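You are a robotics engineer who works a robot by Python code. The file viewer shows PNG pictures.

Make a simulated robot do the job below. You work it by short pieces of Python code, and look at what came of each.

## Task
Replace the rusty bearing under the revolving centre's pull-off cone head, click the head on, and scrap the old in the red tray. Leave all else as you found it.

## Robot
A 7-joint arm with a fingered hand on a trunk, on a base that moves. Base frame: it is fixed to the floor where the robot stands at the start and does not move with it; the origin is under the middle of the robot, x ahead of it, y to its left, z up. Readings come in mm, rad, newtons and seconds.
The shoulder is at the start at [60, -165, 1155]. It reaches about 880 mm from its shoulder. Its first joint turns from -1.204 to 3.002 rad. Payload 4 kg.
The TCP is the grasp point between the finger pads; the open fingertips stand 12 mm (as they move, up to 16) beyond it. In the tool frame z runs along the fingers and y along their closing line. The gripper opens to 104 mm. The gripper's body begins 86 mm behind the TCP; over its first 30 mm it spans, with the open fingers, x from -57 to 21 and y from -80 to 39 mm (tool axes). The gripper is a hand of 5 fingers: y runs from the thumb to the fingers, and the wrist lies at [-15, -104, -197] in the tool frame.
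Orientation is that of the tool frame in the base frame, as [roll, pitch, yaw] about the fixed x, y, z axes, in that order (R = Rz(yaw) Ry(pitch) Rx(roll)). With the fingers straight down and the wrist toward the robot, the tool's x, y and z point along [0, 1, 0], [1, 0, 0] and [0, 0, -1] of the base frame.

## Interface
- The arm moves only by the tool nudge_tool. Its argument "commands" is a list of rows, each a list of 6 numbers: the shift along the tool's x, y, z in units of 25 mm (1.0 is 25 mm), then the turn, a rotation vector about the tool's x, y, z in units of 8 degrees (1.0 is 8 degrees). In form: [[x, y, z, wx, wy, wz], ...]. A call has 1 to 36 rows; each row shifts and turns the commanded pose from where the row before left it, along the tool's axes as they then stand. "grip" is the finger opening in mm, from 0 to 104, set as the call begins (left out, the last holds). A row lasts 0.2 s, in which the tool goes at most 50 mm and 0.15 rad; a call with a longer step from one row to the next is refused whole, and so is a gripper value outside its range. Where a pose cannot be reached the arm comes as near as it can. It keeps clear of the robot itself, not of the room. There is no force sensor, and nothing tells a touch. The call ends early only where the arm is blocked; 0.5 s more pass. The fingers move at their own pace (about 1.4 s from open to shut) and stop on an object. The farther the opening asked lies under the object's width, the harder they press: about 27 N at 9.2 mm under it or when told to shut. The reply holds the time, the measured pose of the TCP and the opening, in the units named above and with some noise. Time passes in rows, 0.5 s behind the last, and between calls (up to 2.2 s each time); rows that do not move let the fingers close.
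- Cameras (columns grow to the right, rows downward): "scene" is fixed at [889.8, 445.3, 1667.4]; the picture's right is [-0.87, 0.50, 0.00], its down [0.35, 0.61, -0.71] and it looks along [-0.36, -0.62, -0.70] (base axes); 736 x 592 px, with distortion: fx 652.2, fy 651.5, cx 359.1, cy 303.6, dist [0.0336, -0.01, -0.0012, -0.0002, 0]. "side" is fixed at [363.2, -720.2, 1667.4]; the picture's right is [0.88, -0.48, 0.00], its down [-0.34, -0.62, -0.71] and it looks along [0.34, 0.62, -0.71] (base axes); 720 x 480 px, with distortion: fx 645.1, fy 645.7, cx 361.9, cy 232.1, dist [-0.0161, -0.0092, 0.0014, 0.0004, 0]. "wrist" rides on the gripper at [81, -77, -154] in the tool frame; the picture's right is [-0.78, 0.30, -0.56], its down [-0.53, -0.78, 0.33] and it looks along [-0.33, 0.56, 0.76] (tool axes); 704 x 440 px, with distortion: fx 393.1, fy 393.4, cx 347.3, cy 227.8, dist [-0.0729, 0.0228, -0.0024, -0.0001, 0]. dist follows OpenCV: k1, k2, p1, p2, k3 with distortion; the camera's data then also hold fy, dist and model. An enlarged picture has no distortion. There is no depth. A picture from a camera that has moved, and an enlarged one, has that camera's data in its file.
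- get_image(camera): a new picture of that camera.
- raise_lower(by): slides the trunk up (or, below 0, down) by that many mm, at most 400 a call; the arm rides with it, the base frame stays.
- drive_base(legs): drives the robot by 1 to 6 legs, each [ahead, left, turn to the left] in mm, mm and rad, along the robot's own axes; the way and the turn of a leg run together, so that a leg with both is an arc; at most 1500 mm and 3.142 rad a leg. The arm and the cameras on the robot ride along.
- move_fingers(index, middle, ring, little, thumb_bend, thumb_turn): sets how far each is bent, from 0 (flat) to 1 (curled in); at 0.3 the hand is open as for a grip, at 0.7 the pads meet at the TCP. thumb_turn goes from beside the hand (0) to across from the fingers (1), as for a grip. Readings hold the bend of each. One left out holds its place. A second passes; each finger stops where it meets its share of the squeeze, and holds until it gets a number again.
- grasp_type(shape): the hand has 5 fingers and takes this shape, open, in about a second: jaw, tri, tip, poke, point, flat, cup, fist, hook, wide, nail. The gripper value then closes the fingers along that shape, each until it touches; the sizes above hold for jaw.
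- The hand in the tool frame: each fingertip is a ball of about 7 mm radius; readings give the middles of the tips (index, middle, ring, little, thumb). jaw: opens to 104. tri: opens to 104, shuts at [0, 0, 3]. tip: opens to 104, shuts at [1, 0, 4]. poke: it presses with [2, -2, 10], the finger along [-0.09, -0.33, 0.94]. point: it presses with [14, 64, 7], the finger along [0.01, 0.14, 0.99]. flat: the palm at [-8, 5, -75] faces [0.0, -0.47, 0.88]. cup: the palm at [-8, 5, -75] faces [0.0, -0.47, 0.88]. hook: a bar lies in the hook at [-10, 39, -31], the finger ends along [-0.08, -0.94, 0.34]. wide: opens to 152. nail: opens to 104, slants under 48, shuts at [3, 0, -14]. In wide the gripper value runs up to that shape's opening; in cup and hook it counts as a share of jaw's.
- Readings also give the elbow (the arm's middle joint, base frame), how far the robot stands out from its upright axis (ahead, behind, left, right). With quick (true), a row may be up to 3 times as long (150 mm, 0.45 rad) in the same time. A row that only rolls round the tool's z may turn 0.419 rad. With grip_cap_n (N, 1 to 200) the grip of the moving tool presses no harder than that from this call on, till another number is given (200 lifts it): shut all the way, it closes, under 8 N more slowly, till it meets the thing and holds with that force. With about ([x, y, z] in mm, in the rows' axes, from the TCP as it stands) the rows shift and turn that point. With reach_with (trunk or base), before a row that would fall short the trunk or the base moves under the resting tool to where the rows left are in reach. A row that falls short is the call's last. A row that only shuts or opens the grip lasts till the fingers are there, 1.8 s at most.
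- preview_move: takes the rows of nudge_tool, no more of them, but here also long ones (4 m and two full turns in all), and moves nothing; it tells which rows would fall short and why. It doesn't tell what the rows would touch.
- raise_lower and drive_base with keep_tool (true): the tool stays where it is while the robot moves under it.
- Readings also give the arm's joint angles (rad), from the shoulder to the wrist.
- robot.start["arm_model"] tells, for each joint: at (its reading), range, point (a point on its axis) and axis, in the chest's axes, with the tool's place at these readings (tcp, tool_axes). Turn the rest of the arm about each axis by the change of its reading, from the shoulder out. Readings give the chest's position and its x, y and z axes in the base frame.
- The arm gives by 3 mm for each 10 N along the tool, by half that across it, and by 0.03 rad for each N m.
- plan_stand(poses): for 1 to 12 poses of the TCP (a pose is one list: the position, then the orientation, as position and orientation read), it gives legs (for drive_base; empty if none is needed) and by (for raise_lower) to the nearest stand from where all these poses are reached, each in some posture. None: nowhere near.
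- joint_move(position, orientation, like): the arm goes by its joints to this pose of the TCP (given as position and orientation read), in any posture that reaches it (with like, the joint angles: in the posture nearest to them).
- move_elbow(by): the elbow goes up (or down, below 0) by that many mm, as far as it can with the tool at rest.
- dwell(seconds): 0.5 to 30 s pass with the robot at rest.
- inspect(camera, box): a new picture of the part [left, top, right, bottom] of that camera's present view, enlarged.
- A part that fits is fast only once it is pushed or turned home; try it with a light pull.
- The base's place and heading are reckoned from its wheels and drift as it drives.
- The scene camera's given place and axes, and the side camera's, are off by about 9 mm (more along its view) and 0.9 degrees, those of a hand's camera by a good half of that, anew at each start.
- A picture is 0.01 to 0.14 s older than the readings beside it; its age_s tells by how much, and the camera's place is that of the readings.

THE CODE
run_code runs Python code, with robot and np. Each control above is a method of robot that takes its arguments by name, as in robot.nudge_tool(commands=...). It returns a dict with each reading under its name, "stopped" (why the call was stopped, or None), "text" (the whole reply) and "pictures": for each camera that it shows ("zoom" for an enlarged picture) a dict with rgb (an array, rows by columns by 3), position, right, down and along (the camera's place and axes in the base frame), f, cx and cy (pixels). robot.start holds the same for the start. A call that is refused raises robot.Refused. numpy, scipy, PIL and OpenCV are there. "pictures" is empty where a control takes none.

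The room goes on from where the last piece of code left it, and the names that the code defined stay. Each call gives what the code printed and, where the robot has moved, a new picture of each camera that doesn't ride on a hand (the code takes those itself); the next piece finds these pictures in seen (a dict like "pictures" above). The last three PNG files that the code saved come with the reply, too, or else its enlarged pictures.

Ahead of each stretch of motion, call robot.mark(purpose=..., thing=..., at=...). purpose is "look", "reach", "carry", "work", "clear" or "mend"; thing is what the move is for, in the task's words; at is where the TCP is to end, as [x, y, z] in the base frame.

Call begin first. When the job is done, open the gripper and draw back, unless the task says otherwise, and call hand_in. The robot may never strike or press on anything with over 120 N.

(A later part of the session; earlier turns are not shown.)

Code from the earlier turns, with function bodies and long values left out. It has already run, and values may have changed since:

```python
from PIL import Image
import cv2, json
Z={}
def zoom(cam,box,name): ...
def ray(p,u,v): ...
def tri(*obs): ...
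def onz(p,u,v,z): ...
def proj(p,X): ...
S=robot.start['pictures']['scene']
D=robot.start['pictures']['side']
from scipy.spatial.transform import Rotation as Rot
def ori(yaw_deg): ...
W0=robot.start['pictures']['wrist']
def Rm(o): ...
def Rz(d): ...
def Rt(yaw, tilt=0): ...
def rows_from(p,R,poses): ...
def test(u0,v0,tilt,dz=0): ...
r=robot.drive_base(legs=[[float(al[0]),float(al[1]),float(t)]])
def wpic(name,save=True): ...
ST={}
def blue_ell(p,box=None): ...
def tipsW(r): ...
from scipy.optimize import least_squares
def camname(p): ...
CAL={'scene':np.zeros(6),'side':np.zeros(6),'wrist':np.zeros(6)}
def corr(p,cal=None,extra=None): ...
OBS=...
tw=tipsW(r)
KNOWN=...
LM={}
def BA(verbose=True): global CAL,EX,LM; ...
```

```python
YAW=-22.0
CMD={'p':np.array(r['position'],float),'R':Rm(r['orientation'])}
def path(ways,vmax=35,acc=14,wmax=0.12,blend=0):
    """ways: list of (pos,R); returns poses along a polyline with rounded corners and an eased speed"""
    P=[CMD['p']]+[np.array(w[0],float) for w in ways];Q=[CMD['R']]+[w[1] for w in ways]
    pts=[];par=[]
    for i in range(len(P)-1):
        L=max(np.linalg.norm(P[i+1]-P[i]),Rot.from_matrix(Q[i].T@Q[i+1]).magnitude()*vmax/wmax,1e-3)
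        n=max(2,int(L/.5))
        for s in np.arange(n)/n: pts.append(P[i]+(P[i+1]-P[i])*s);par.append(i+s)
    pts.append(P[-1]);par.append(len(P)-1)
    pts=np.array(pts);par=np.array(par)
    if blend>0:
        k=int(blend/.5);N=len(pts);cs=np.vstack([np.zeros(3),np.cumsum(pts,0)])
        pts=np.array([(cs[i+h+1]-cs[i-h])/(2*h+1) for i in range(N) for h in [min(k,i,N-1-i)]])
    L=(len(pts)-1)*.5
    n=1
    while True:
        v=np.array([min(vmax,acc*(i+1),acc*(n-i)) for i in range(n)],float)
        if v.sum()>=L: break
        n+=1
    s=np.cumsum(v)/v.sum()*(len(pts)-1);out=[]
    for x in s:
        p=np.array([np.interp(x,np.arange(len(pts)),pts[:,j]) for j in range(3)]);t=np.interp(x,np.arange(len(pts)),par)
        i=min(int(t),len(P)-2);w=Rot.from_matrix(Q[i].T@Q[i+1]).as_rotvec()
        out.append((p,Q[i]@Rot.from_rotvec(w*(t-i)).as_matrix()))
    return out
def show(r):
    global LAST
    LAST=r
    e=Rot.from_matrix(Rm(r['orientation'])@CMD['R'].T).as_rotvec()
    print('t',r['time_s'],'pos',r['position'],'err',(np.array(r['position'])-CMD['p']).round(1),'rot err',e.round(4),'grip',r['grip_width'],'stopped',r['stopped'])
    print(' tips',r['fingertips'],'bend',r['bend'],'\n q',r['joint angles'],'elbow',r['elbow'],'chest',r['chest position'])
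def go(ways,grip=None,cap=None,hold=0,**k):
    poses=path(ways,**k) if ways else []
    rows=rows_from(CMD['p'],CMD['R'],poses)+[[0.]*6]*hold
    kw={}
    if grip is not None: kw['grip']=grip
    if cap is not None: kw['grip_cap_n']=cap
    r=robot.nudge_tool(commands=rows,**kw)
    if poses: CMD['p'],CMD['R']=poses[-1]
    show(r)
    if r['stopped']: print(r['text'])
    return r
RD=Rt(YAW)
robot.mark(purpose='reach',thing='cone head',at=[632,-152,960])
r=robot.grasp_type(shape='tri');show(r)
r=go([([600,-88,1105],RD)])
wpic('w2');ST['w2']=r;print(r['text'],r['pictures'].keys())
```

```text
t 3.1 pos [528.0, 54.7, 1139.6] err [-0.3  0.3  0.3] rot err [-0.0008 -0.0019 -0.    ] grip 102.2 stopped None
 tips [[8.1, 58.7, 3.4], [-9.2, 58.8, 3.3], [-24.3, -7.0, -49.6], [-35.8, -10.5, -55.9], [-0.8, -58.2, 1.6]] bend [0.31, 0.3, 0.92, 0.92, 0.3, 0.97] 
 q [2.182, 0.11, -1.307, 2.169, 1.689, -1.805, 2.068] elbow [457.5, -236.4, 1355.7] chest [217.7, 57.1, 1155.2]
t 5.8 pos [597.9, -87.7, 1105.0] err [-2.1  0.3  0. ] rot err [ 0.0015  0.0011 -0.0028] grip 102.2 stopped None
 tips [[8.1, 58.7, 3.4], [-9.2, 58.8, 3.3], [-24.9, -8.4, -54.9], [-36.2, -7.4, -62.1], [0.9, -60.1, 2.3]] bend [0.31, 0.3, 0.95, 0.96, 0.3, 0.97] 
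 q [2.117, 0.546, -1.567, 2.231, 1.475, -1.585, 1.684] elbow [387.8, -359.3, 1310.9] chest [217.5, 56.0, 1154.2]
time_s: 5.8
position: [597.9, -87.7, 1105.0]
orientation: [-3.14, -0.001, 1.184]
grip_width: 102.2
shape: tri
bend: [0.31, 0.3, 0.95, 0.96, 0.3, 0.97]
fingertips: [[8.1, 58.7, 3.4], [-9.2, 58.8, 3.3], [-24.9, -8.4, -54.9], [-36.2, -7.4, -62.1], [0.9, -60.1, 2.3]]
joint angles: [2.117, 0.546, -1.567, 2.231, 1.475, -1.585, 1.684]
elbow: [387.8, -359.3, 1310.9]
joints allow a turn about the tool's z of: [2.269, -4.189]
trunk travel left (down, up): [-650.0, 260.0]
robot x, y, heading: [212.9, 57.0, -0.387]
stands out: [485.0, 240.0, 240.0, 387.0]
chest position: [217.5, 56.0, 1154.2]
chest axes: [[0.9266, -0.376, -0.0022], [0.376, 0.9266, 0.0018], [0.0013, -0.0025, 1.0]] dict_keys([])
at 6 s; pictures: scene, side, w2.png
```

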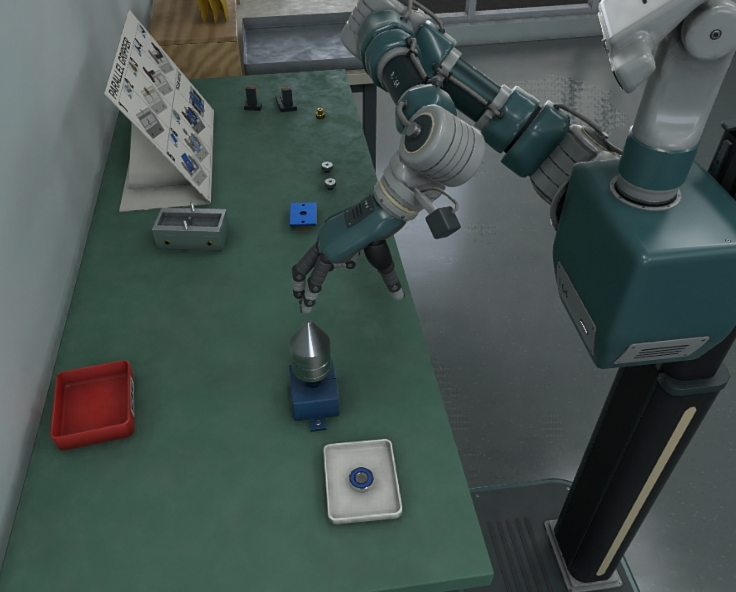

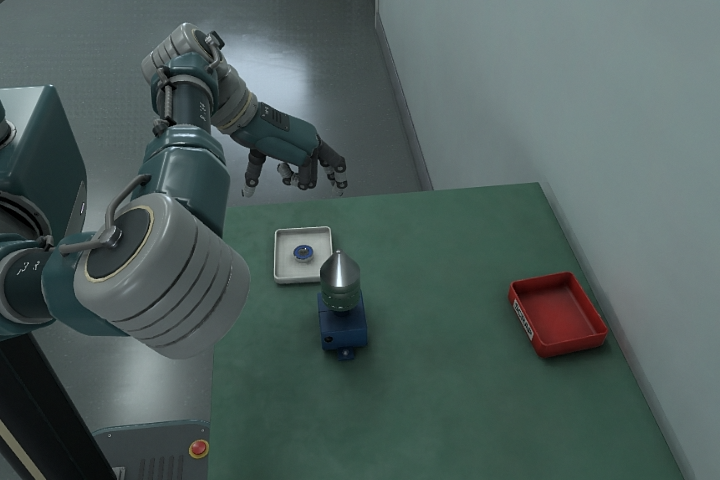

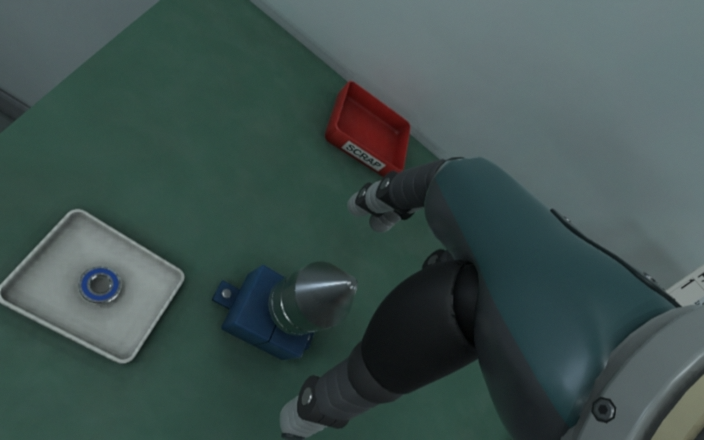

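```python
zoom('wrist',[200,245,370,365],'w2b');zoom('side',[230,115,360,205],'dh2');zoom('scene',[280,215,420,325],'sh2')
```

```text
w2b (442, 704, 3) {'position': array([ 559.5,   16.3, 1259.7]), 'right': array([-0.0179, -0.8313,  0.5556]), 'down': array([-0.9213, -0.2021, -0.3322]), 'along': array([ 0.3883, -0.5178, -0.7623]), 'f': 1412.0, 'cx': 580.5, 'cy': -61.8, 'age_s': 0.036}
dh2 (482, 720, 3) {'position': array([ 363.2, -720.2, 1667.4]), 'right': array([ 0.8769, -0.4807,  0.    ]), 'down': array([-0.3396, -0.6194, -0.7078]), 'along': array([ 0.3403,  0.6206, -0.7064]), 'f': 3448.5, 'cx': 718.3, 'cy': 626.6, 'age_s': 0.043}
sh2 (589, 736, 3) {'position': array([ 889.8,  445.3, 1667.4]), 'right': array([-0.8654,  0.501 ,  0.    ]), 'down': array([ 0.3515,  0.6072, -0.7125]), 'along': array([-0.357 , -0.6167, -0.7016]), 'f': 3428.7, 'cx': 415.7, 'cy': 470.7, 'age_s': 0.095}
at 6 s; pictures: w2b.png, dh2.png, sh2.png
```

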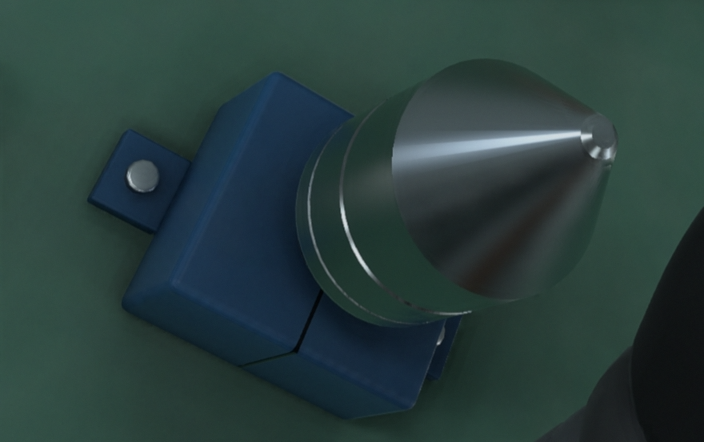

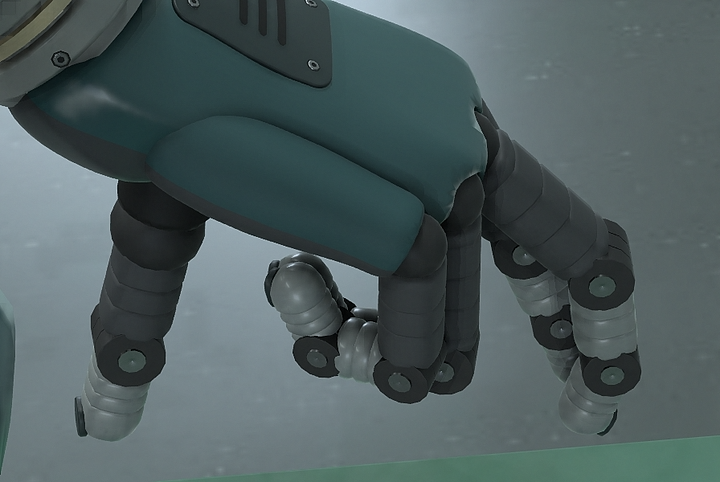

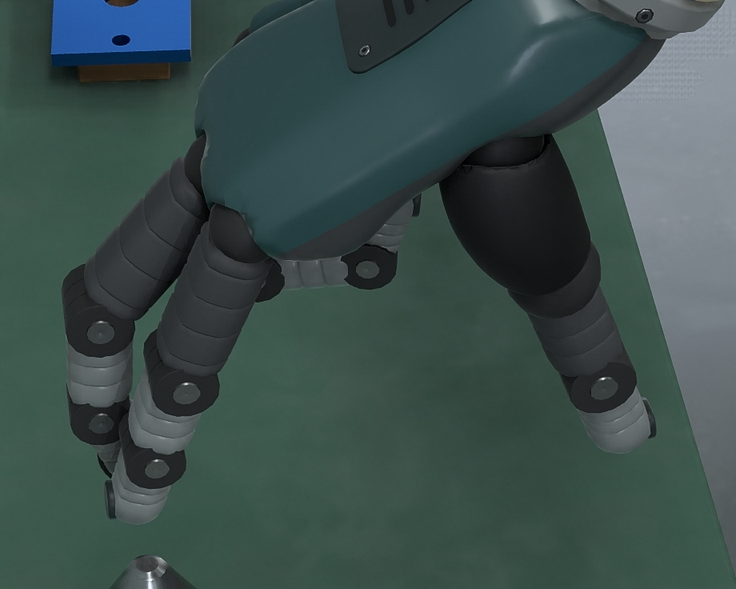

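```python
zoom('wrist',[55,255,150,315],'w2a');zoom('wrist',[300,75,440,180],'w2r');zoom('scene',[35,350,155,455],'sr')
print(blue_ell(Z['w2a']))
tw2=tipsW(ST['w2'])
for n in ['sh2','dh2']: print(n,[proj(corr(Z[n]),X).round() for X in tw2])
print([ (k,proj(corr(Z['w2b']),LM[k]).round()) for k in LM]);print(proj(corr(Z['w2a']),LM['brg']))
```

```text
w2a (442, 704, 3) {'position': array([ 559.5,   16.3, 1259.7]), 'right': array([-0.0179, -0.8313,  0.5556]), 'down': array([-0.9213, -0.2021, -0.3322]), 'along': array([ 0.3883, -0.5178, -0.7623]), 'f': 2682.6, 'cx': 2075.2, 'cy': -186.1, 'age_s': 0.036}
w2r (442, 704, 3) {'position': array([ 559.5,   16.3, 1259.7]), 'right': array([-0.0179, -0.8313,  0.5556]), 'down': array([-0.9213, -0.2021, -0.3322]), 'along': array([ 0.3883, -0.5178, -0.7623]), 'f': 1628.0, 'cx': 256.3, 'cy': 639.5, 'age_s': 0.036}
sr (589, 736, 3) {'position': array([ 889.8,  445.3, 1667.4]), 'right': array([-0.8654,  0.501 ,  0.    ]), 'down': array([ 0.3515,  0.6072, -0.7125]), 'along': array([-0.357 , -0.6167, -0.7016]), 'f': 3668.8, 'cx': 1843.8, 'cy': -260.6, 'age_s': 0.095}
[array([337.2, 213.6, 224.4, 273.7,  79.8]), array([338.8, 212.8, 162.2, 196.9,  79.6])]
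sh2 [array([136., 495.]), array([130., 446.]), array([394., 194.]), array([384., 141.]), array([621., 424.])]
dh2 [array([576., 356.]), array([582., 400.]), array([295., 277.]), array([298., 282.]), array([106., 407.])]
[('blk1', array([177., 286.])), ('blk2', array([277.,  79.])), ('boltA', array([144., 177.])), ('brg', array([-332.,  151.])), ('c1', array([-1866.,   529.])), ('c2', array([   54., -1033.])), ('slit', array([296., 351.])), ('tip', array([605., 137.]))]
[340.83304267 217.77159327]
at 6 s; pictures: w2a.png, w2r.png, sr.png
```

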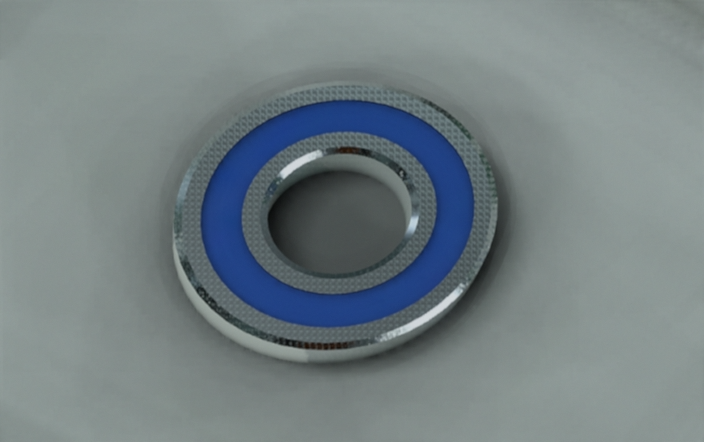

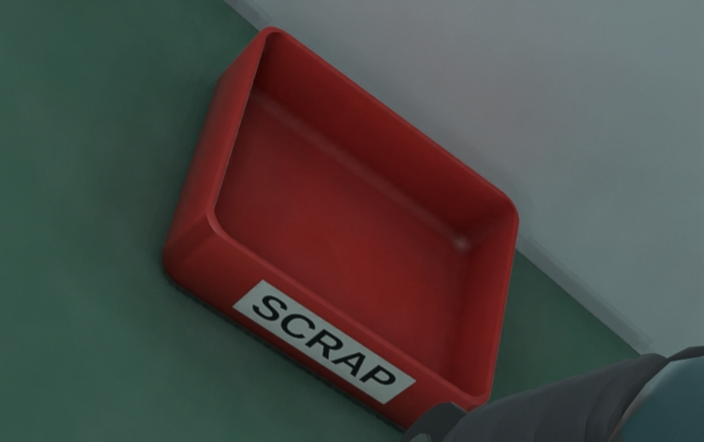

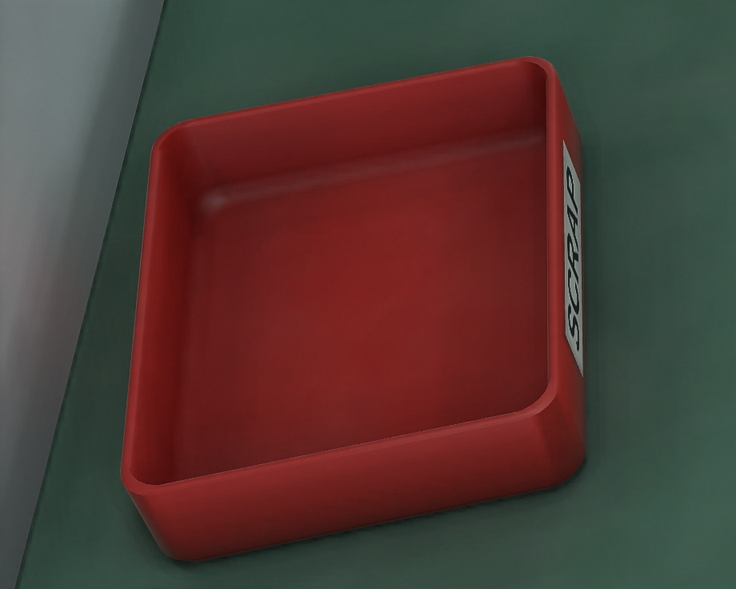

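```python
OBS+=[('w2a','brg',339,212.8,1.5),('w2b','tip',603,135,1.5),('w2b','boltA',143,176,1.2),('w2b','slit',296,350,2),('w2b','blk1',176,284,3),('w2b','blk2',277,76,4),
('w2r','L1',263,280,1.5),('w2r','L2',416,380,1.5),('w2r','L3',384,404,1.5),('w2r','L4',233,305,1.5),
('dr','L1',178,174,1.5),('dr','L2',252,314,1.5),('dr','L3',244,345,1.5),('dr','L4',171,205,1.5),
('sr','L1',565,334,2),('sr','L2',563,141,2),('sr','L3',581,180,2),('sr','L4',582,376,2),
('w2r','r1',268,28,3),('dr','r1',400,67,4),('sr','r1',125,488,4),('w2r','r2',518,207,4),('dr','r2',552,305,4),('sr','r2',163,132,5),
('w2r','r3',211,228,4),('dr','r3',165,108,4),('sr','r3',548,402,5),('dr','r4',297,361,4),('sr','r4',546,61,4)]
OBS=[o for o in OBS if not(o[0]=='w1b' and o[1]=='tip')]
KNOWN+=[('sh2',tw2[0],138,496,4),('sh2',tw2[4],620,425,4),('dh2',tw2[1],586,408,4),('dh2',tw2[4],108,413,4)]
BA()
def C(n):
    p=Z[n];e=None
    if camname(p)=='wrist': e=EX.get(tuple(np.round(np.array(p['position'])/3)))
    return corr(p,None,e)
def totool(r,X): return (Rm(r['orientation']).T@(np.array(X)-r['position'])).round(1)
def onplane(p,u,v,P,n):
    o,d=ray(p,u,v);return o+d*((P-o)@n)/(d@n)
r=ST['w2'];R=Rm(r['orientation']);P=np.array(r['position'])
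print('ring DIP',totool(r,onplane(C('sh2'),367,269,P+R[:,0]*-17,R[:,0])))
print('ring PIP',totool(r,onplane(C('dh2'),446,372,P+R[:,0]*-34,R[:,0])))
print('little PIP',totool(r,onplane(C('dh2'),400,382,P+R[:,0]*-48,R[:,0])),'DIP',totool(r,onplane(C('dh2'),316,357,P+R[:,0]*-45,R[:,0])))
def circ(c,rad,n=90): 
    a=np.linspace(0,2*np.pi,n);return np.array(c)+rad*np.c_[np.cos(a),np.sin(a),0*a]
def draw(n,curves,out=None,k=1):
    im=np.ascontiguousarray(Z[n]['rgb']).copy();p=C(n)
    if k!=1: im=cv2.resize(im,None,fx=k,fy=k,interpolation=cv2.INTER_CUBIC)
    for cv in curves:
        for X in cv:
            u,v=(proj(p,X)+.5)*k-.5
            if abs(u)<5000 and abs(v)<5000: cv2.circle(im,(int(round(u)),int(round(v))),1,(255,255,0),-1)
    Image.fromarray(im).save((out or n+'_o')+'.png')
T=LM['tip']
cur=[circ(T-[0,0,d],28.8) for d in (43,70,88,96)]
for n in ['s3','d3','w2b']: draw(n,cur)
```

```text
scene [ 0.77 -6.46 -0.22  0.78 -0.37  0.01] [3.76 4.28 3.23 0.3  0.26 0.2 ]
side [-1.67 -4.76  5.35  0.6  -0.25  0.18] [3.5  4.55 4.39 0.3  0.22 0.24]
wrist [  1.61   2.12 -10.21  -0.05   0.09  -0.04] [0.92 0.99 1.09 0.22 0.21 0.23]
L1 [ 889.2 -251.5  877.8] [1.8 2.  2.2]
L2 [ 871.  -318.8  877.5] [1.8 2.1 2.3]
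L3 [ 870.5 -319.3  858.8] [1.9 2.2 2.4]
L4 [ 889.4 -251.5  858.8] [1.8 2.  2.3]
blk1 [ 615.8 -103.9  893. ] [1.1 1.3 1.9]
blk2 [ 677.1 -128.2  892.5] [1.2 1.7 2.4]
boltA [ 651.8 -102.6  858.5] [1.1 1.3 1.9]
brg [643.6  15.7 864.4] [1.1 1.2 1.6]
c1 [561.5 208.3 847.1] [1.7 1.8 3.3]
c2 [1137.3  -20.4  847. ] [5.3 4.2 3.7]
r1 [1000.6 -253.9  882.7] [2.3 2.4 2.7]
r2 [ 967.4 -372.9  883.6] [2.4 2.7 2.9]
r3 [ 899.3 -226.6  883.8] [2.  2.2 2.6]
r4 [ 867.5 -346.   882.6] [2.1 2.5 2.7]
slit [ 600.5 -138.2  894.5] [1.  1.2 1.6]
tip [ 632.5 -151.3 1024. ] [0.7 0.9 1. ]
cost 13.498915456202774
ring DIP [-17.   -0.8 -39.3]
ring PIP [-34.   24.6 -32.1]
little PIP [-48.   13.7 -41.9] DIP [-45.   -5.1 -48.8]
at 6 s; pictures: s3_o.png, d3_o.png, w2b_o.png
```

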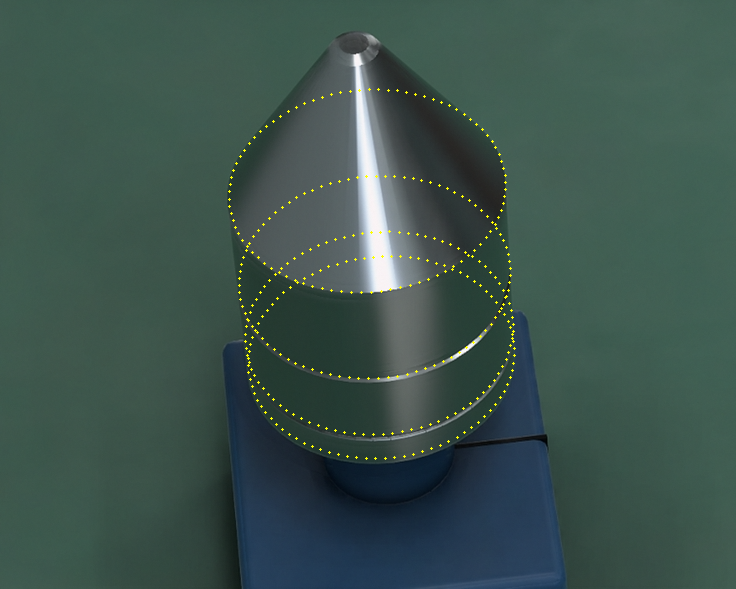

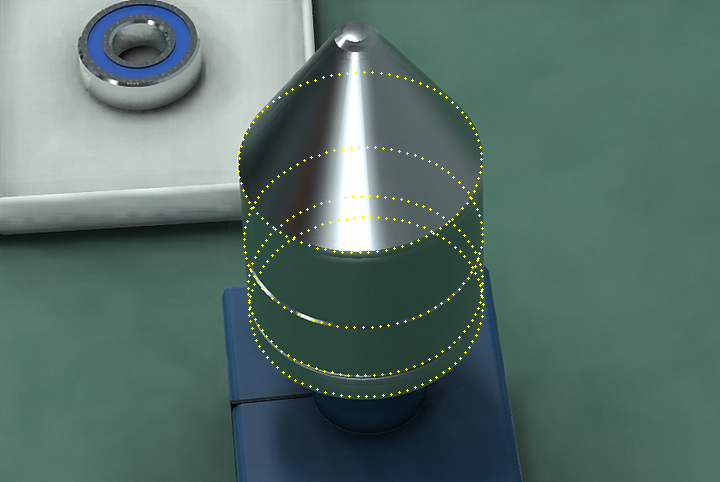

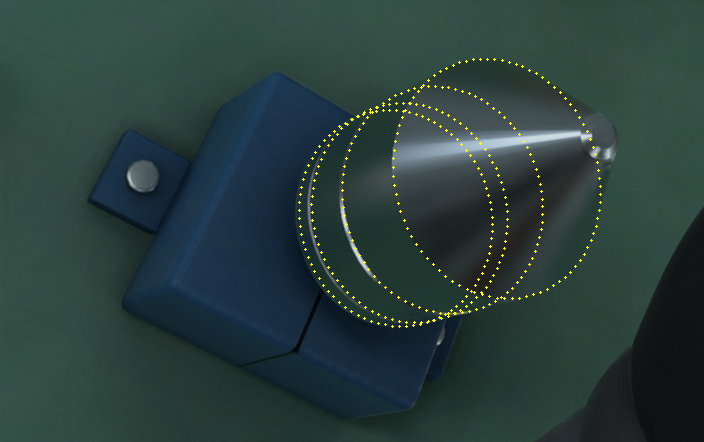

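```python
OFF=np.array([1.5,-0.3,0])
r=go([(np.array([632.5,-151.3,1062])+OFF,RD),(np.array([632.5,-151.3,1000])+OFF,RD)],blend=25,vmax=30,acc=10)
wpic('w3',False);ST['w3']=r
zoom('wrist',[200,190,470,400],'w3b');zoom('scene',[250,270,400,400],'sh3');zoom('side',[270,200,410,320],'dh3')
```

```text
t 7.7 pos [634.0, -150.6, 999.7] err [ 0.   1.  -0.3] rot err [ 0.0009 -0.0032  0.0012] grip 102.2 stopped None
 tips [[8.1, 58.7, 3.4], [-9.2, 58.8, 3.3], [-24.9, -8.4, -54.9], [-36.2, -7.4, -62.1], [0.9, -60.1, 2.3]] bend [0.31, 0.3, 0.95, 0.96, 0.3, 0.97] 
 q [1.89, 0.686, -1.759, 2.243, 1.119, -1.429, 1.613] elbow [378.3, -401.1, 1239.2] chest [217.6, 55.5, 1154.6]
w3b (442, 704, 3) {'position': array([ 592.8,  -45.5, 1153.7]), 'right': array([-0.0174, -0.8316,  0.5551]), 'down': array([-0.9201, -0.2039, -0.3342]), 'along': array([ 0.3911, -0.5166, -0.7617]), 'f': 808.1, 'cx': 378.1, 'cy': 78.0, 'age_s': 0.03}
sh3 (589, 736, 3) {'position': array([ 889.8,  445.3, 1667.4]), 'right': array([-0.8654,  0.501 ,  0.    ]), 'down': array([ 0.3515,  0.6072, -0.7125]), 'along': array([-0.357 , -0.6167, -0.7016]), 'f': 2951.8, 'cx': 522.0, 'cy': 152.0, 'age_s': 0.056}
dh3 (482, 720, 3) {'position': array([ 363.2, -720.2, 1667.4]), 'right': array([ 0.8769, -0.4807,  0.    ]), 'down': array([-0.3396, -0.6194, -0.7078]), 'along': array([ 0.3403,  0.6206, -0.7064]), 'f': 2593.6, 'cx': 448.1, 'cy': 128.9, 'age_s': 0.07}
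at 8 s; pictures: scene, side, w3b.png, sh3.png, dh3.png
```

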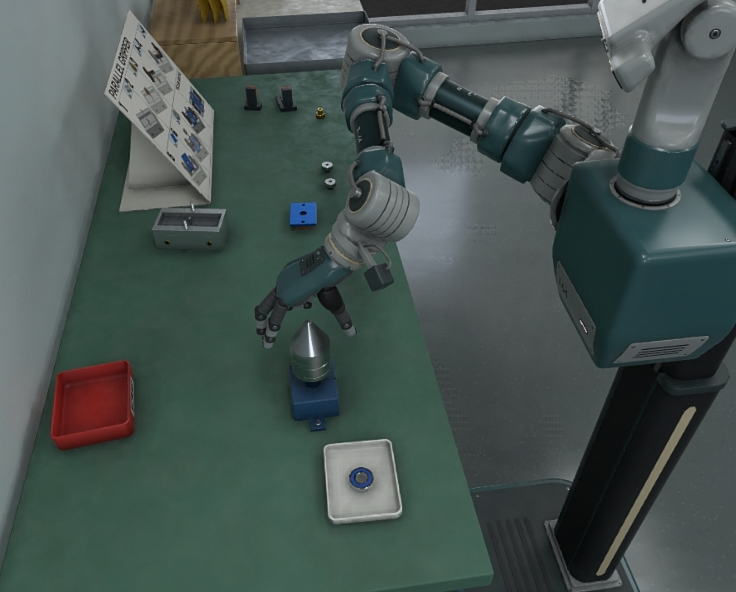

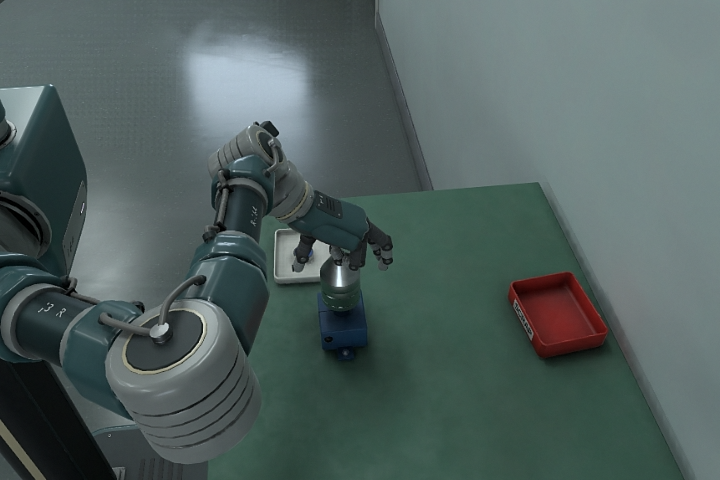

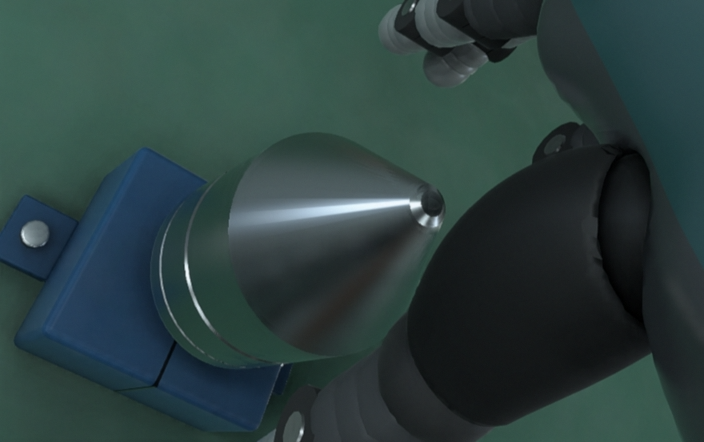

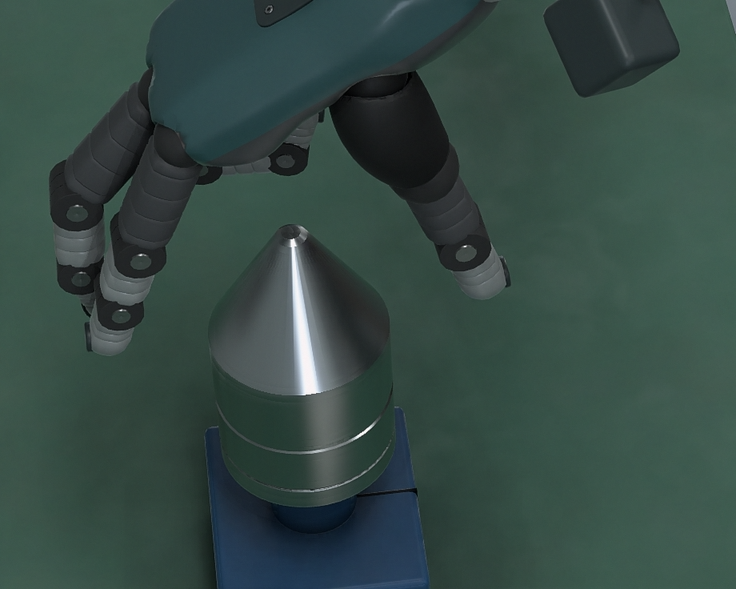

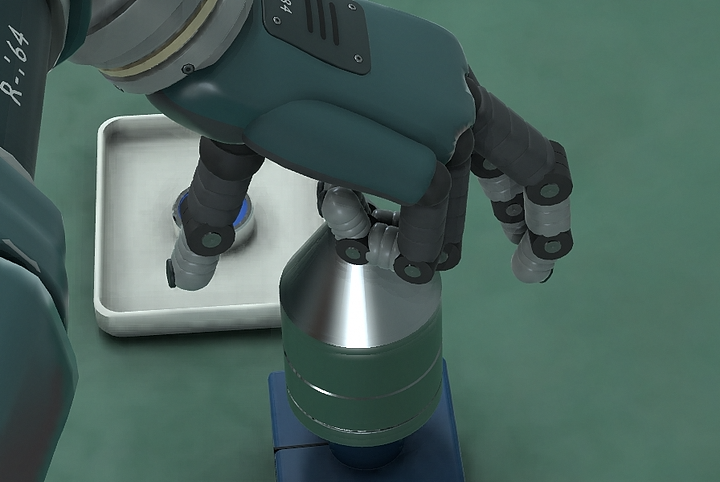

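```python
r=ST['w3'];tw3=tipsW(r)
print([ (k,proj(corr(Z['w3b']),LM[k]).round()) for k in ['tip','boltA','slit','blk2']])
for n in ['sh3','dh3']: print(n,[proj(corr(Z[n]),X).round() for X in tw3])
OBS+=[('w3b','tip',432,201,1.5),('w3b','boltA',35,233,1.2),('w3b','slit',156,386,2),('w3b','blk2',145,151,4)]
KNOWN+=[('sh3',tw3[0],111,335,3),('sh3',tw3[4],483,277,3),('dh3',tw3[1],531,264,3),('dh3',tw3[4],193,270,3)]
BA()
R=Rm(r['orientation']);P=np.array(r['position'])
print('tip in tool',totool(r,LM['tip']))
X,e=tri((C('sh3'),287,161),(C('w3b'),556,146));print('ring DIP pin',totool(r,X),e)
```

```text
[('tip', array([438., 196.])), ('boltA', array([ 42., 228.])), ('slit', array([162., 378.])), ('blk2', array([152., 146.]))]
sh3 [array([107., 335.]), array([105., 295.]), array([304., 105.]), array([296.,  64.]), array([483., 277.])]
dh3 [array([523., 224.]), array([530., 259.]), array([337., 193.]), array([343., 202.]), array([190., 267.])]
scene [-1.25 -6.9   0.49  0.75 -0.23 -0.08] [3.3  3.67 2.88 0.25 0.22 0.18]
side [-1.43 -3.72  7.65  0.7  -0.3   0.26] [3.32 4.28 3.2  0.27 0.21 0.19]
wrist [ 2.18  1.83 -9.8  -0.05  0.    0.03] [0.77 0.82 1.02 0.17 0.16 0.22]
L1 [ 888.4 -250.3  877.8] [1.1 1.3 1.6]
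L2 [ 870.2 -317.5  877.4] [1.2 1.4 1.6]
L3 [ 869.7 -317.9  858.7] [1.2 1.5 1.7]
L4 [ 888.6 -250.3  858.9] [1.2 1.4 1.6]
blk1 [ 615.7 -103.   893.7] [0.8 1.  1.5]
blk2 [ 676.8 -127.2  893. ] [0.8 1.3 1.9]
boltA [ 651.5 -101.5  859.4] [0.8 0.9 1.4]
brg [643.5  16.4 865.3] [0.9 0.8 1.2]
c1 [561.6 208.6 848.3] [1.7 1.6 3.1]
c2 [1135.5  -20.1  848.2] [4.7 3.9 3.5]
r1 [ 999.6 -252.8  882.6] [1.6 1.8 2.1]
r2 [ 966.4 -371.5  883.2] [1.7 2.1 2.2]
r3 [ 898.5 -225.5  883.9] [1.5 1.7 2.2]
r4 [ 866.7 -344.6  882.4] [1.5 1.9 2.1]
slit [ 600.2 -137.2  895. ] [0.7 0.8 1.1]
tip [ 632.4 -150.7 1024.1] [0.5 0.6 0.7]
res sh3 [ 691.48740922 -165.00883702  996.46840651] [-1.7 -0.4]
cost 19.996369124894294
tip in tool [ -0.6  -1.4 -24.4]
ring DIP pin [  2.8  -0.9 -61.6] [2.6, 2.6]
at 8 s; pictures: none, as the robot has not moved
```

```python
robot.mark(purpose='reach',thing='cone head',at=[632.6,-150.7,974])
r=go([([632.8,-151.6,974.3],RD)],grip=78,vmax=12,acc=6)
r=go([],grip=44,hold=1)
wpic('w4',False);ST['w4']=r
zoom('wrist',[200,190,470,400],'w4b');zoom('scene',[260,290,380,400],'sh4');zoom('side',[280,220,400,320],'dh4')
```

```text
t 9.0 pos [632.8, -149.8, 973.8] err [ 0.   1.8 -0.5] rot err [ 0.0009 -0.0032  0.0012] grip 77.7 stopped None
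 tips [[8.7, 45.8, 4.0], [-8.8, 45.6, 4.0], [-24.9, -8.4, -54.9], [-36.2, -7.4, -62.1], [0.9, -47.3, 4.2]] bend [0.4, 0.4, 0.95, 0.96, 0.4, 0.99] 
 q [1.834, 0.682, -1.791, 2.251, 1.04, -1.417, 1.646] elbow [379.4, -402.2, 1222.7] chest [217.6, 55.5, 1154.6]
t 10.3 pos [632.4, -149.6, 973.6] err [-0.4  2.  -0.7] rot err [ 0.0019  0.002  -0.0018] grip 45.5 stopped None
 tips [[9.0, 31.0, 3.9], [-9.3, 31.5, 3.1], [-24.0, -7.8, -60.9], [-35.6, -6.9, -67.8], [1.4, -33.2, 3.4]] bend [0.51, 0.51, 0.99, 1.0, 0.55, 1.0] 
 q [1.834, 0.682, -1.791, 2.251, 1.042, -1.417, 1.646] elbow [379.4, -402.2, 1222.7] chest [217.3, 55.7, 1154.7]
w4b (442, 704, 3) {'position': array([ 593.8,  -46.5, 1128.4]), 'right': array([-0.0186, -0.832 ,  0.5544]), 'down': array([-0.9211, -0.2014, -0.3332]), 'along': array([ 0.3888, -0.5169, -0.7626]), 'f': 808.1, 'cx': 378.1, 'cy': 78.0, 'age_s': 0.022}
sh4 (589, 736, 3) {'position': array([ 889.8,  445.3, 1667.4]), 'right': array([-0.8654,  0.501 ,  0.    ]), 'down': array([ 0.3515,  0.6072, -0.7125]), 'along': array([-0.357 , -0.6167, -0.7016]), 'f': 3487.3, 'cx': 576.9, 'cy': 72.7, 'age_s': 0.048}
dh4 (482, 720, 3) {'position': array([ 363.2, -720.2, 1667.4]), 'right': array([ 0.8769, -0.4807,  0.    ]), 'down': array([-0.3396, -0.6194, -0.7078]), 'along': array([ 0.3403,  0.6206, -0.7064]), 'f': 3110.6, 'cx': 465.5, 'cy': 58.5, 'age_s': 0.062}
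at 10 s; pictures: scene, side, w4b.png, sh4.png, dh4.png
```

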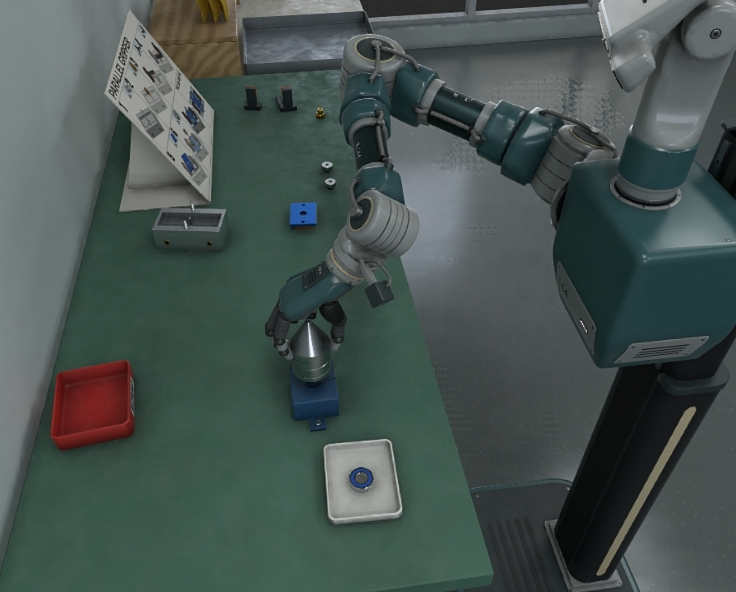

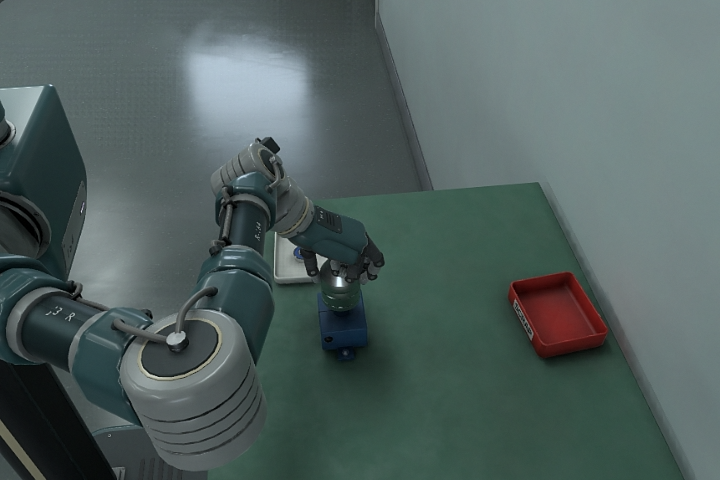

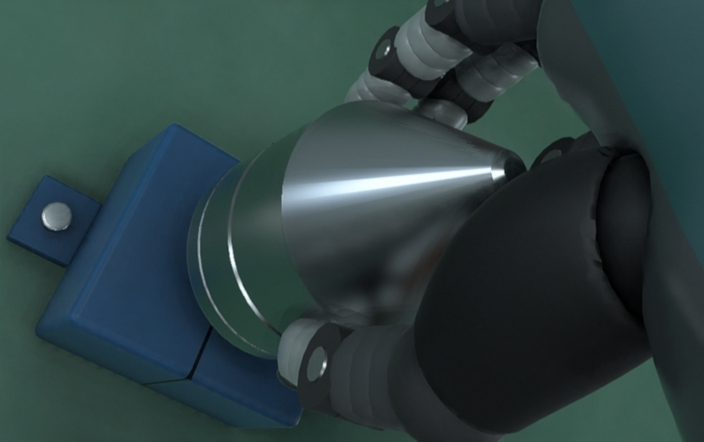

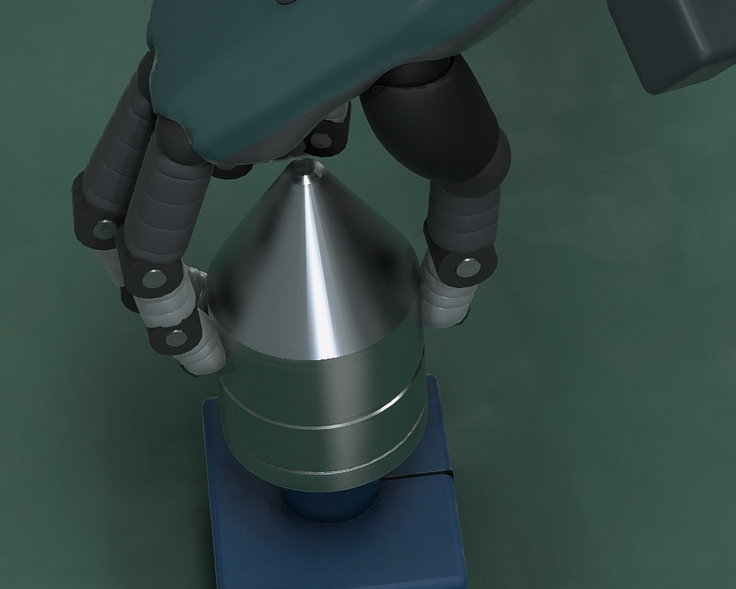

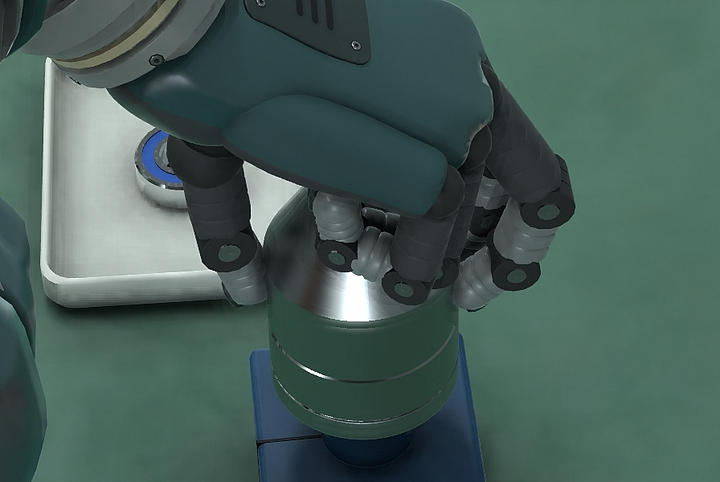

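```python
def line(zs,grip=None,cap=None,pre=0,xy=None):
    p=CMD['p'].copy();poses=[(p.copy(),CMD['R'])]*pre
    for z in zs:
        q=p.copy();q[2]=z
        if xy is not None: q[:2]=xy
        poses.append((q,CMD['R']))
    kw={}
    if grip is not None: kw['grip']=grip
    if cap is not None: kw['grip_cap_n']=cap
    r=robot.nudge_tool(commands=rows_from(CMD['p'],CMD['R'],poses),**kw)
    CMD['p']=poses[-1][0];show(r)
    if r['stopped']: print(r['text'])
    return r
HEADCMD=CMD['p'].copy()
robot.mark(purpose='work',thing='cone head',at=[632.6,-150.7,1044])
r=line(974.3+np.array([2,5,8,12,16,21,27,35,45,56,65,70]),grip=30,pre=2)
wpic('w5',False);ST['w5']=r
zoom('wrist',[180,190,470,400],'w5b');zoom('scene',[255,270,375,410],'sh5');zoom('side',[280,200,400,330],'dh5')
```

```text
t 13.5 pos [631.0, -150.3, 1045.1] err [-1.8  1.3  0.8] rot err [ 0.0035 -0.002  -0.0008] grip 40.3 stopped None
 tips [[9.3, 29.2, 4.0], [-9.0, 32.3, 5.1], [-24.8, -3.8, -65.7], [-37.5, -5.3, -70.5], [0.3, -32.3, 2.9]] bend [0.53, 0.5, 1.0, 1.0, 0.55, 1.0] 
 q [1.979, 0.695, -1.695, 2.222, 1.253, -1.464, 1.555] elbow [367.6, -399.0, 1260.8] chest [218.0, 54.3, 1152.7]
w5b (442, 704, 3) {'position': array([ 591.7,  -46.5, 1199.2]), 'right': array([-0.0162, -0.8308,  0.5564]), 'down': array([-0.92  , -0.2055, -0.3337]), 'along': array([ 0.3916, -0.5174, -0.761 ]), 'f': 806.2, 'cx': 399.5, 'cy': 78.0, 'age_s': 0.046}
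sh5 (589, 736, 3) {'position': array([ 889.8,  445.3, 1667.4]), 'right': array([-0.8654,  0.501 ,  0.    ]), 'down': array([ 0.3515,  0.6072, -0.7125]), 'along': array([-0.357 , -0.6167, -0.7016]), 'f': 2741.4, 'cx': 553.0, 'cy': 141.1, 'age_s': 0.105}
dh5 (482, 720, 3) {'position': array([ 363.2, -720.2, 1667.4]), 'right': array([ 0.8769, -0.4807,  0.    ]), 'down': array([-0.3396, -0.6194, -0.7078]), 'along': array([ 0.3403,  0.6206, -0.7064]), 'f': 2394.6, 'cx': 441.4, 'cy': 119.0, 'age_s': 0.052}
at 13 s; pictures: scene, side, w5b.png, sh5.png, dh5.png
```

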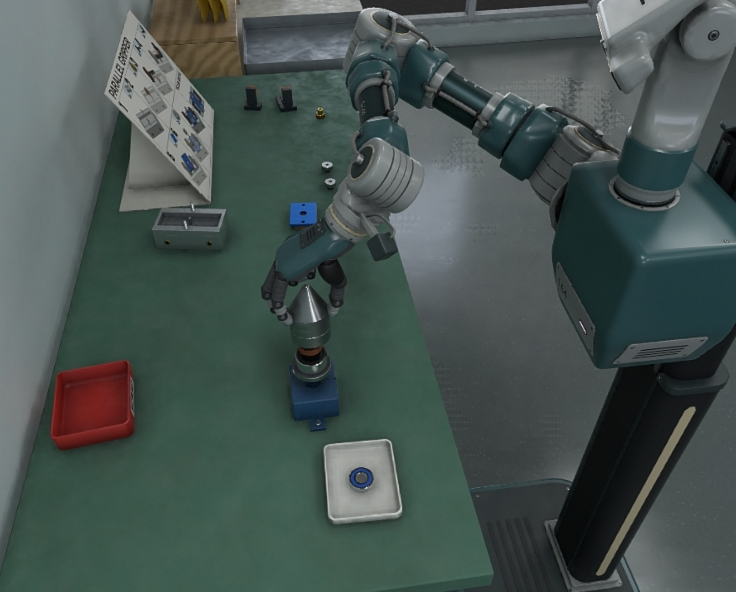

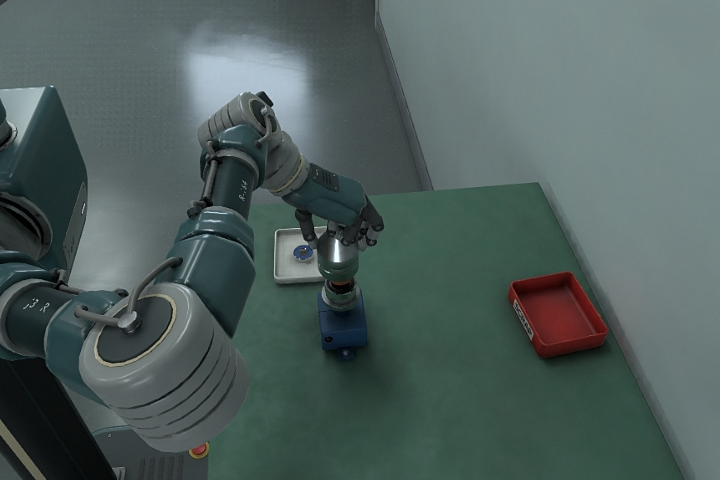

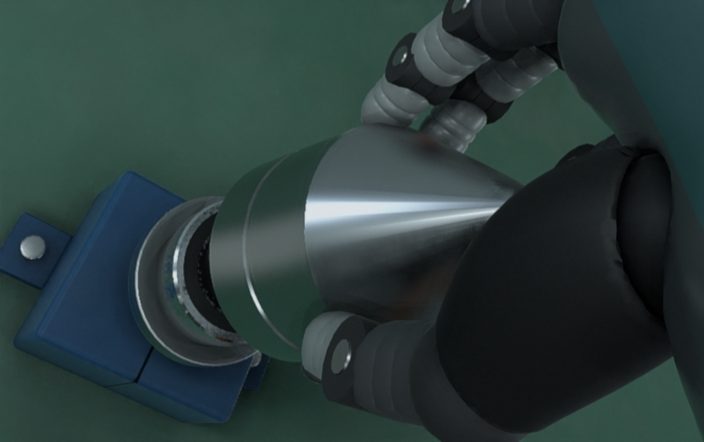

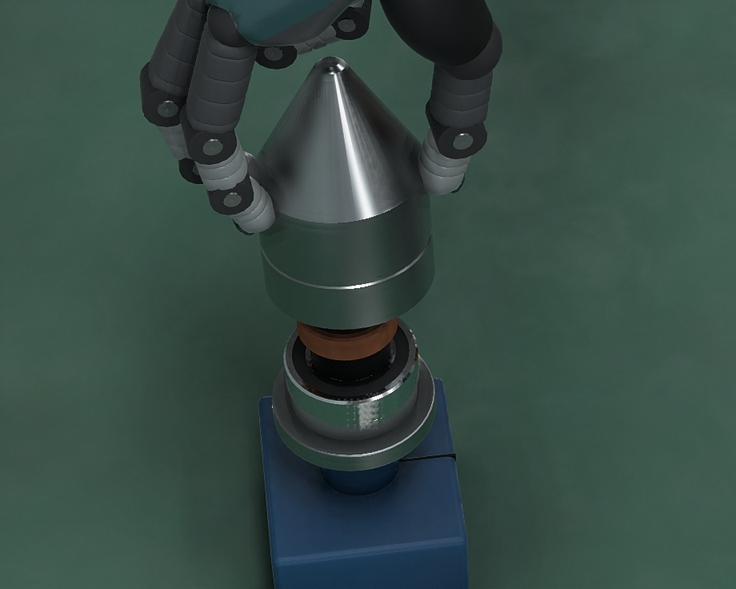

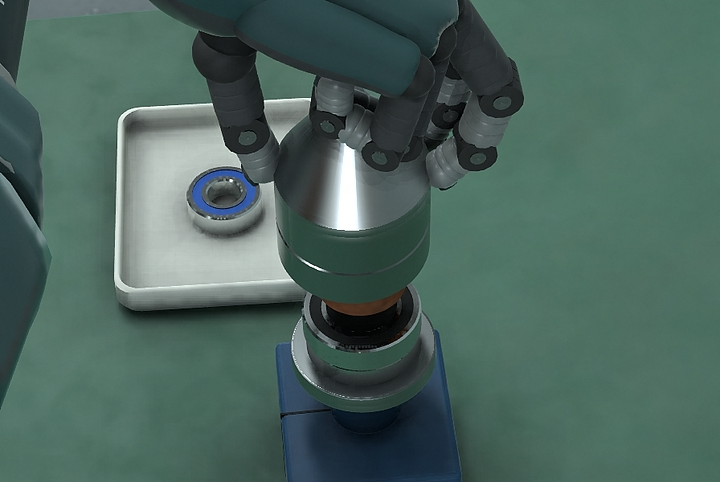

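```python
def frame(a):
    a=np.array(a,float);a/=np.linalg.norm(a);e1=np.cross([0,1,0],a);e1/=np.linalg.norm(e1);return e1,np.cross(a,e1),a
def circ3(c,a,rad,n=90):
    e1,e2,a=frame(a);t=np.linspace(0,2*np.pi,n);return np.array(c)+rad*(np.outer(np.cos(t),e1)+np.outer(np.sin(t),e2))
def projN(p,X):
    q=np.array(X,float)-p['position'];z=q@p['along'];return np.c_[p['cx']+p['f']*(q@p['right'])/z,p['cy']+p['f']*(q@p['down'])/z]
def cdist(p,c,a,rad,uv):
    e1,e2,a=frame(a);o,d=ray(p,*uv);X=o+d*((c-o)@a)/(d@a);w=X-c;Y=c+w/np.linalg.norm(w)*rad
    t=np.cross(a,w/np.linalg.norm(w));A=projN(p,[Y,Y+t*.1]);tt=A[1]-A[0];tt/=np.linalg.norm(tt)
    e=np.array(uv)-A[0];return e[0]*tt[1]-e[1]*tt[0]
HD={'base':(43,28.9),'groove':(70.6,28.8),'bot':(88.8,28.9)}
def fithead(pts,tips,T0,cams=None):
    cc={n:C(n) for n in set([p[0] for p in pts]+[t[0] for t in tips])}
    def res(x):
        T=x[:3];a=np.array([x[3],x[4],1.]);a/=np.linalg.norm(a);o=[]
        for n,k,L in pts:
            for uv in L: o.append(cdist(cc[n],T-a*HD[k][0],a,HD[k][1],uv)/cc[n]['f']*np.linalg.norm(T-cc[n]['position']))
        for n,u,v in tips: o+=list((proj(cc[n],T)-[u,v])/cc[n]['f']*np.linalg.norm(T-cc[n]['position']))
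        return np.array(o)
    s=least_squares(res,np.r_[T0,0,0],loss='soft_l1',f_scale=.5);a=np.array([s.x[3],s.x[4],1.]);a/=np.linalg.norm(a)
    print('tip',s.x[:3].round(1),'axis',a.round(3),'bottom',(s.x[:3]-a*88.8).round(1),'rms',np.sqrt(np.mean(res(s.x)**2)).round(2))
    return s.x[:3],a
T5,a5=fithead([('sh5','base',[(290,218),(340,222),(380,214),(410,198)]),('sh5','groove',[(275,263),(310,283),(355,287),(400,272),(425,250)]),('sh5','bot',[(275,304),(350,329),(420,297)]),
 ('dh5','base',[(300,218),(350,231),(400,220)]),('dh5','groove',[(290,250),(350,274),(410,256)]),('dh5','bot',[(300,288),(355,303),(410,282)]),
 ('w5b','base',[(305,210),(315,172),(340,135),(312,262)]),('w5b','groove',[(244,240),(255,195),(256,303),(285,340)]),('w5b','bot',[(210,245),(222,200),(225,305)])],[('sh5',332,64)],[632,-150,1088])
print('tip tool',totool(ST['w5'],T5),'axis tool',(Rm(ST['w5']['orientation']).T@a5).round(3))
AX=np.array([632.4,-150.7])
cur=[circ3(T5-a5*d,a5,rr) for d,rr in HD.values()]+[circ(np.r_[AX,935],29),circ(np.r_[AX,957],23.5),circ(np.r_[AX,974],17.5)]
for n in ['sh5','dh5','w5b']: draw(n,cur)
```

```text
tip [ 627.1 -159.5 1084. ] axis [-0.039 -0.091  0.995] bottom [ 630.5 -151.4  995.7] rms 0.61
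tip tool [ -9.9  -0.2 -39. ] axis tool [-0.095 -0.001 -0.995]
at 13 s; pictures: sh5_o.png, dh5_o.png, w5b_o.png
```

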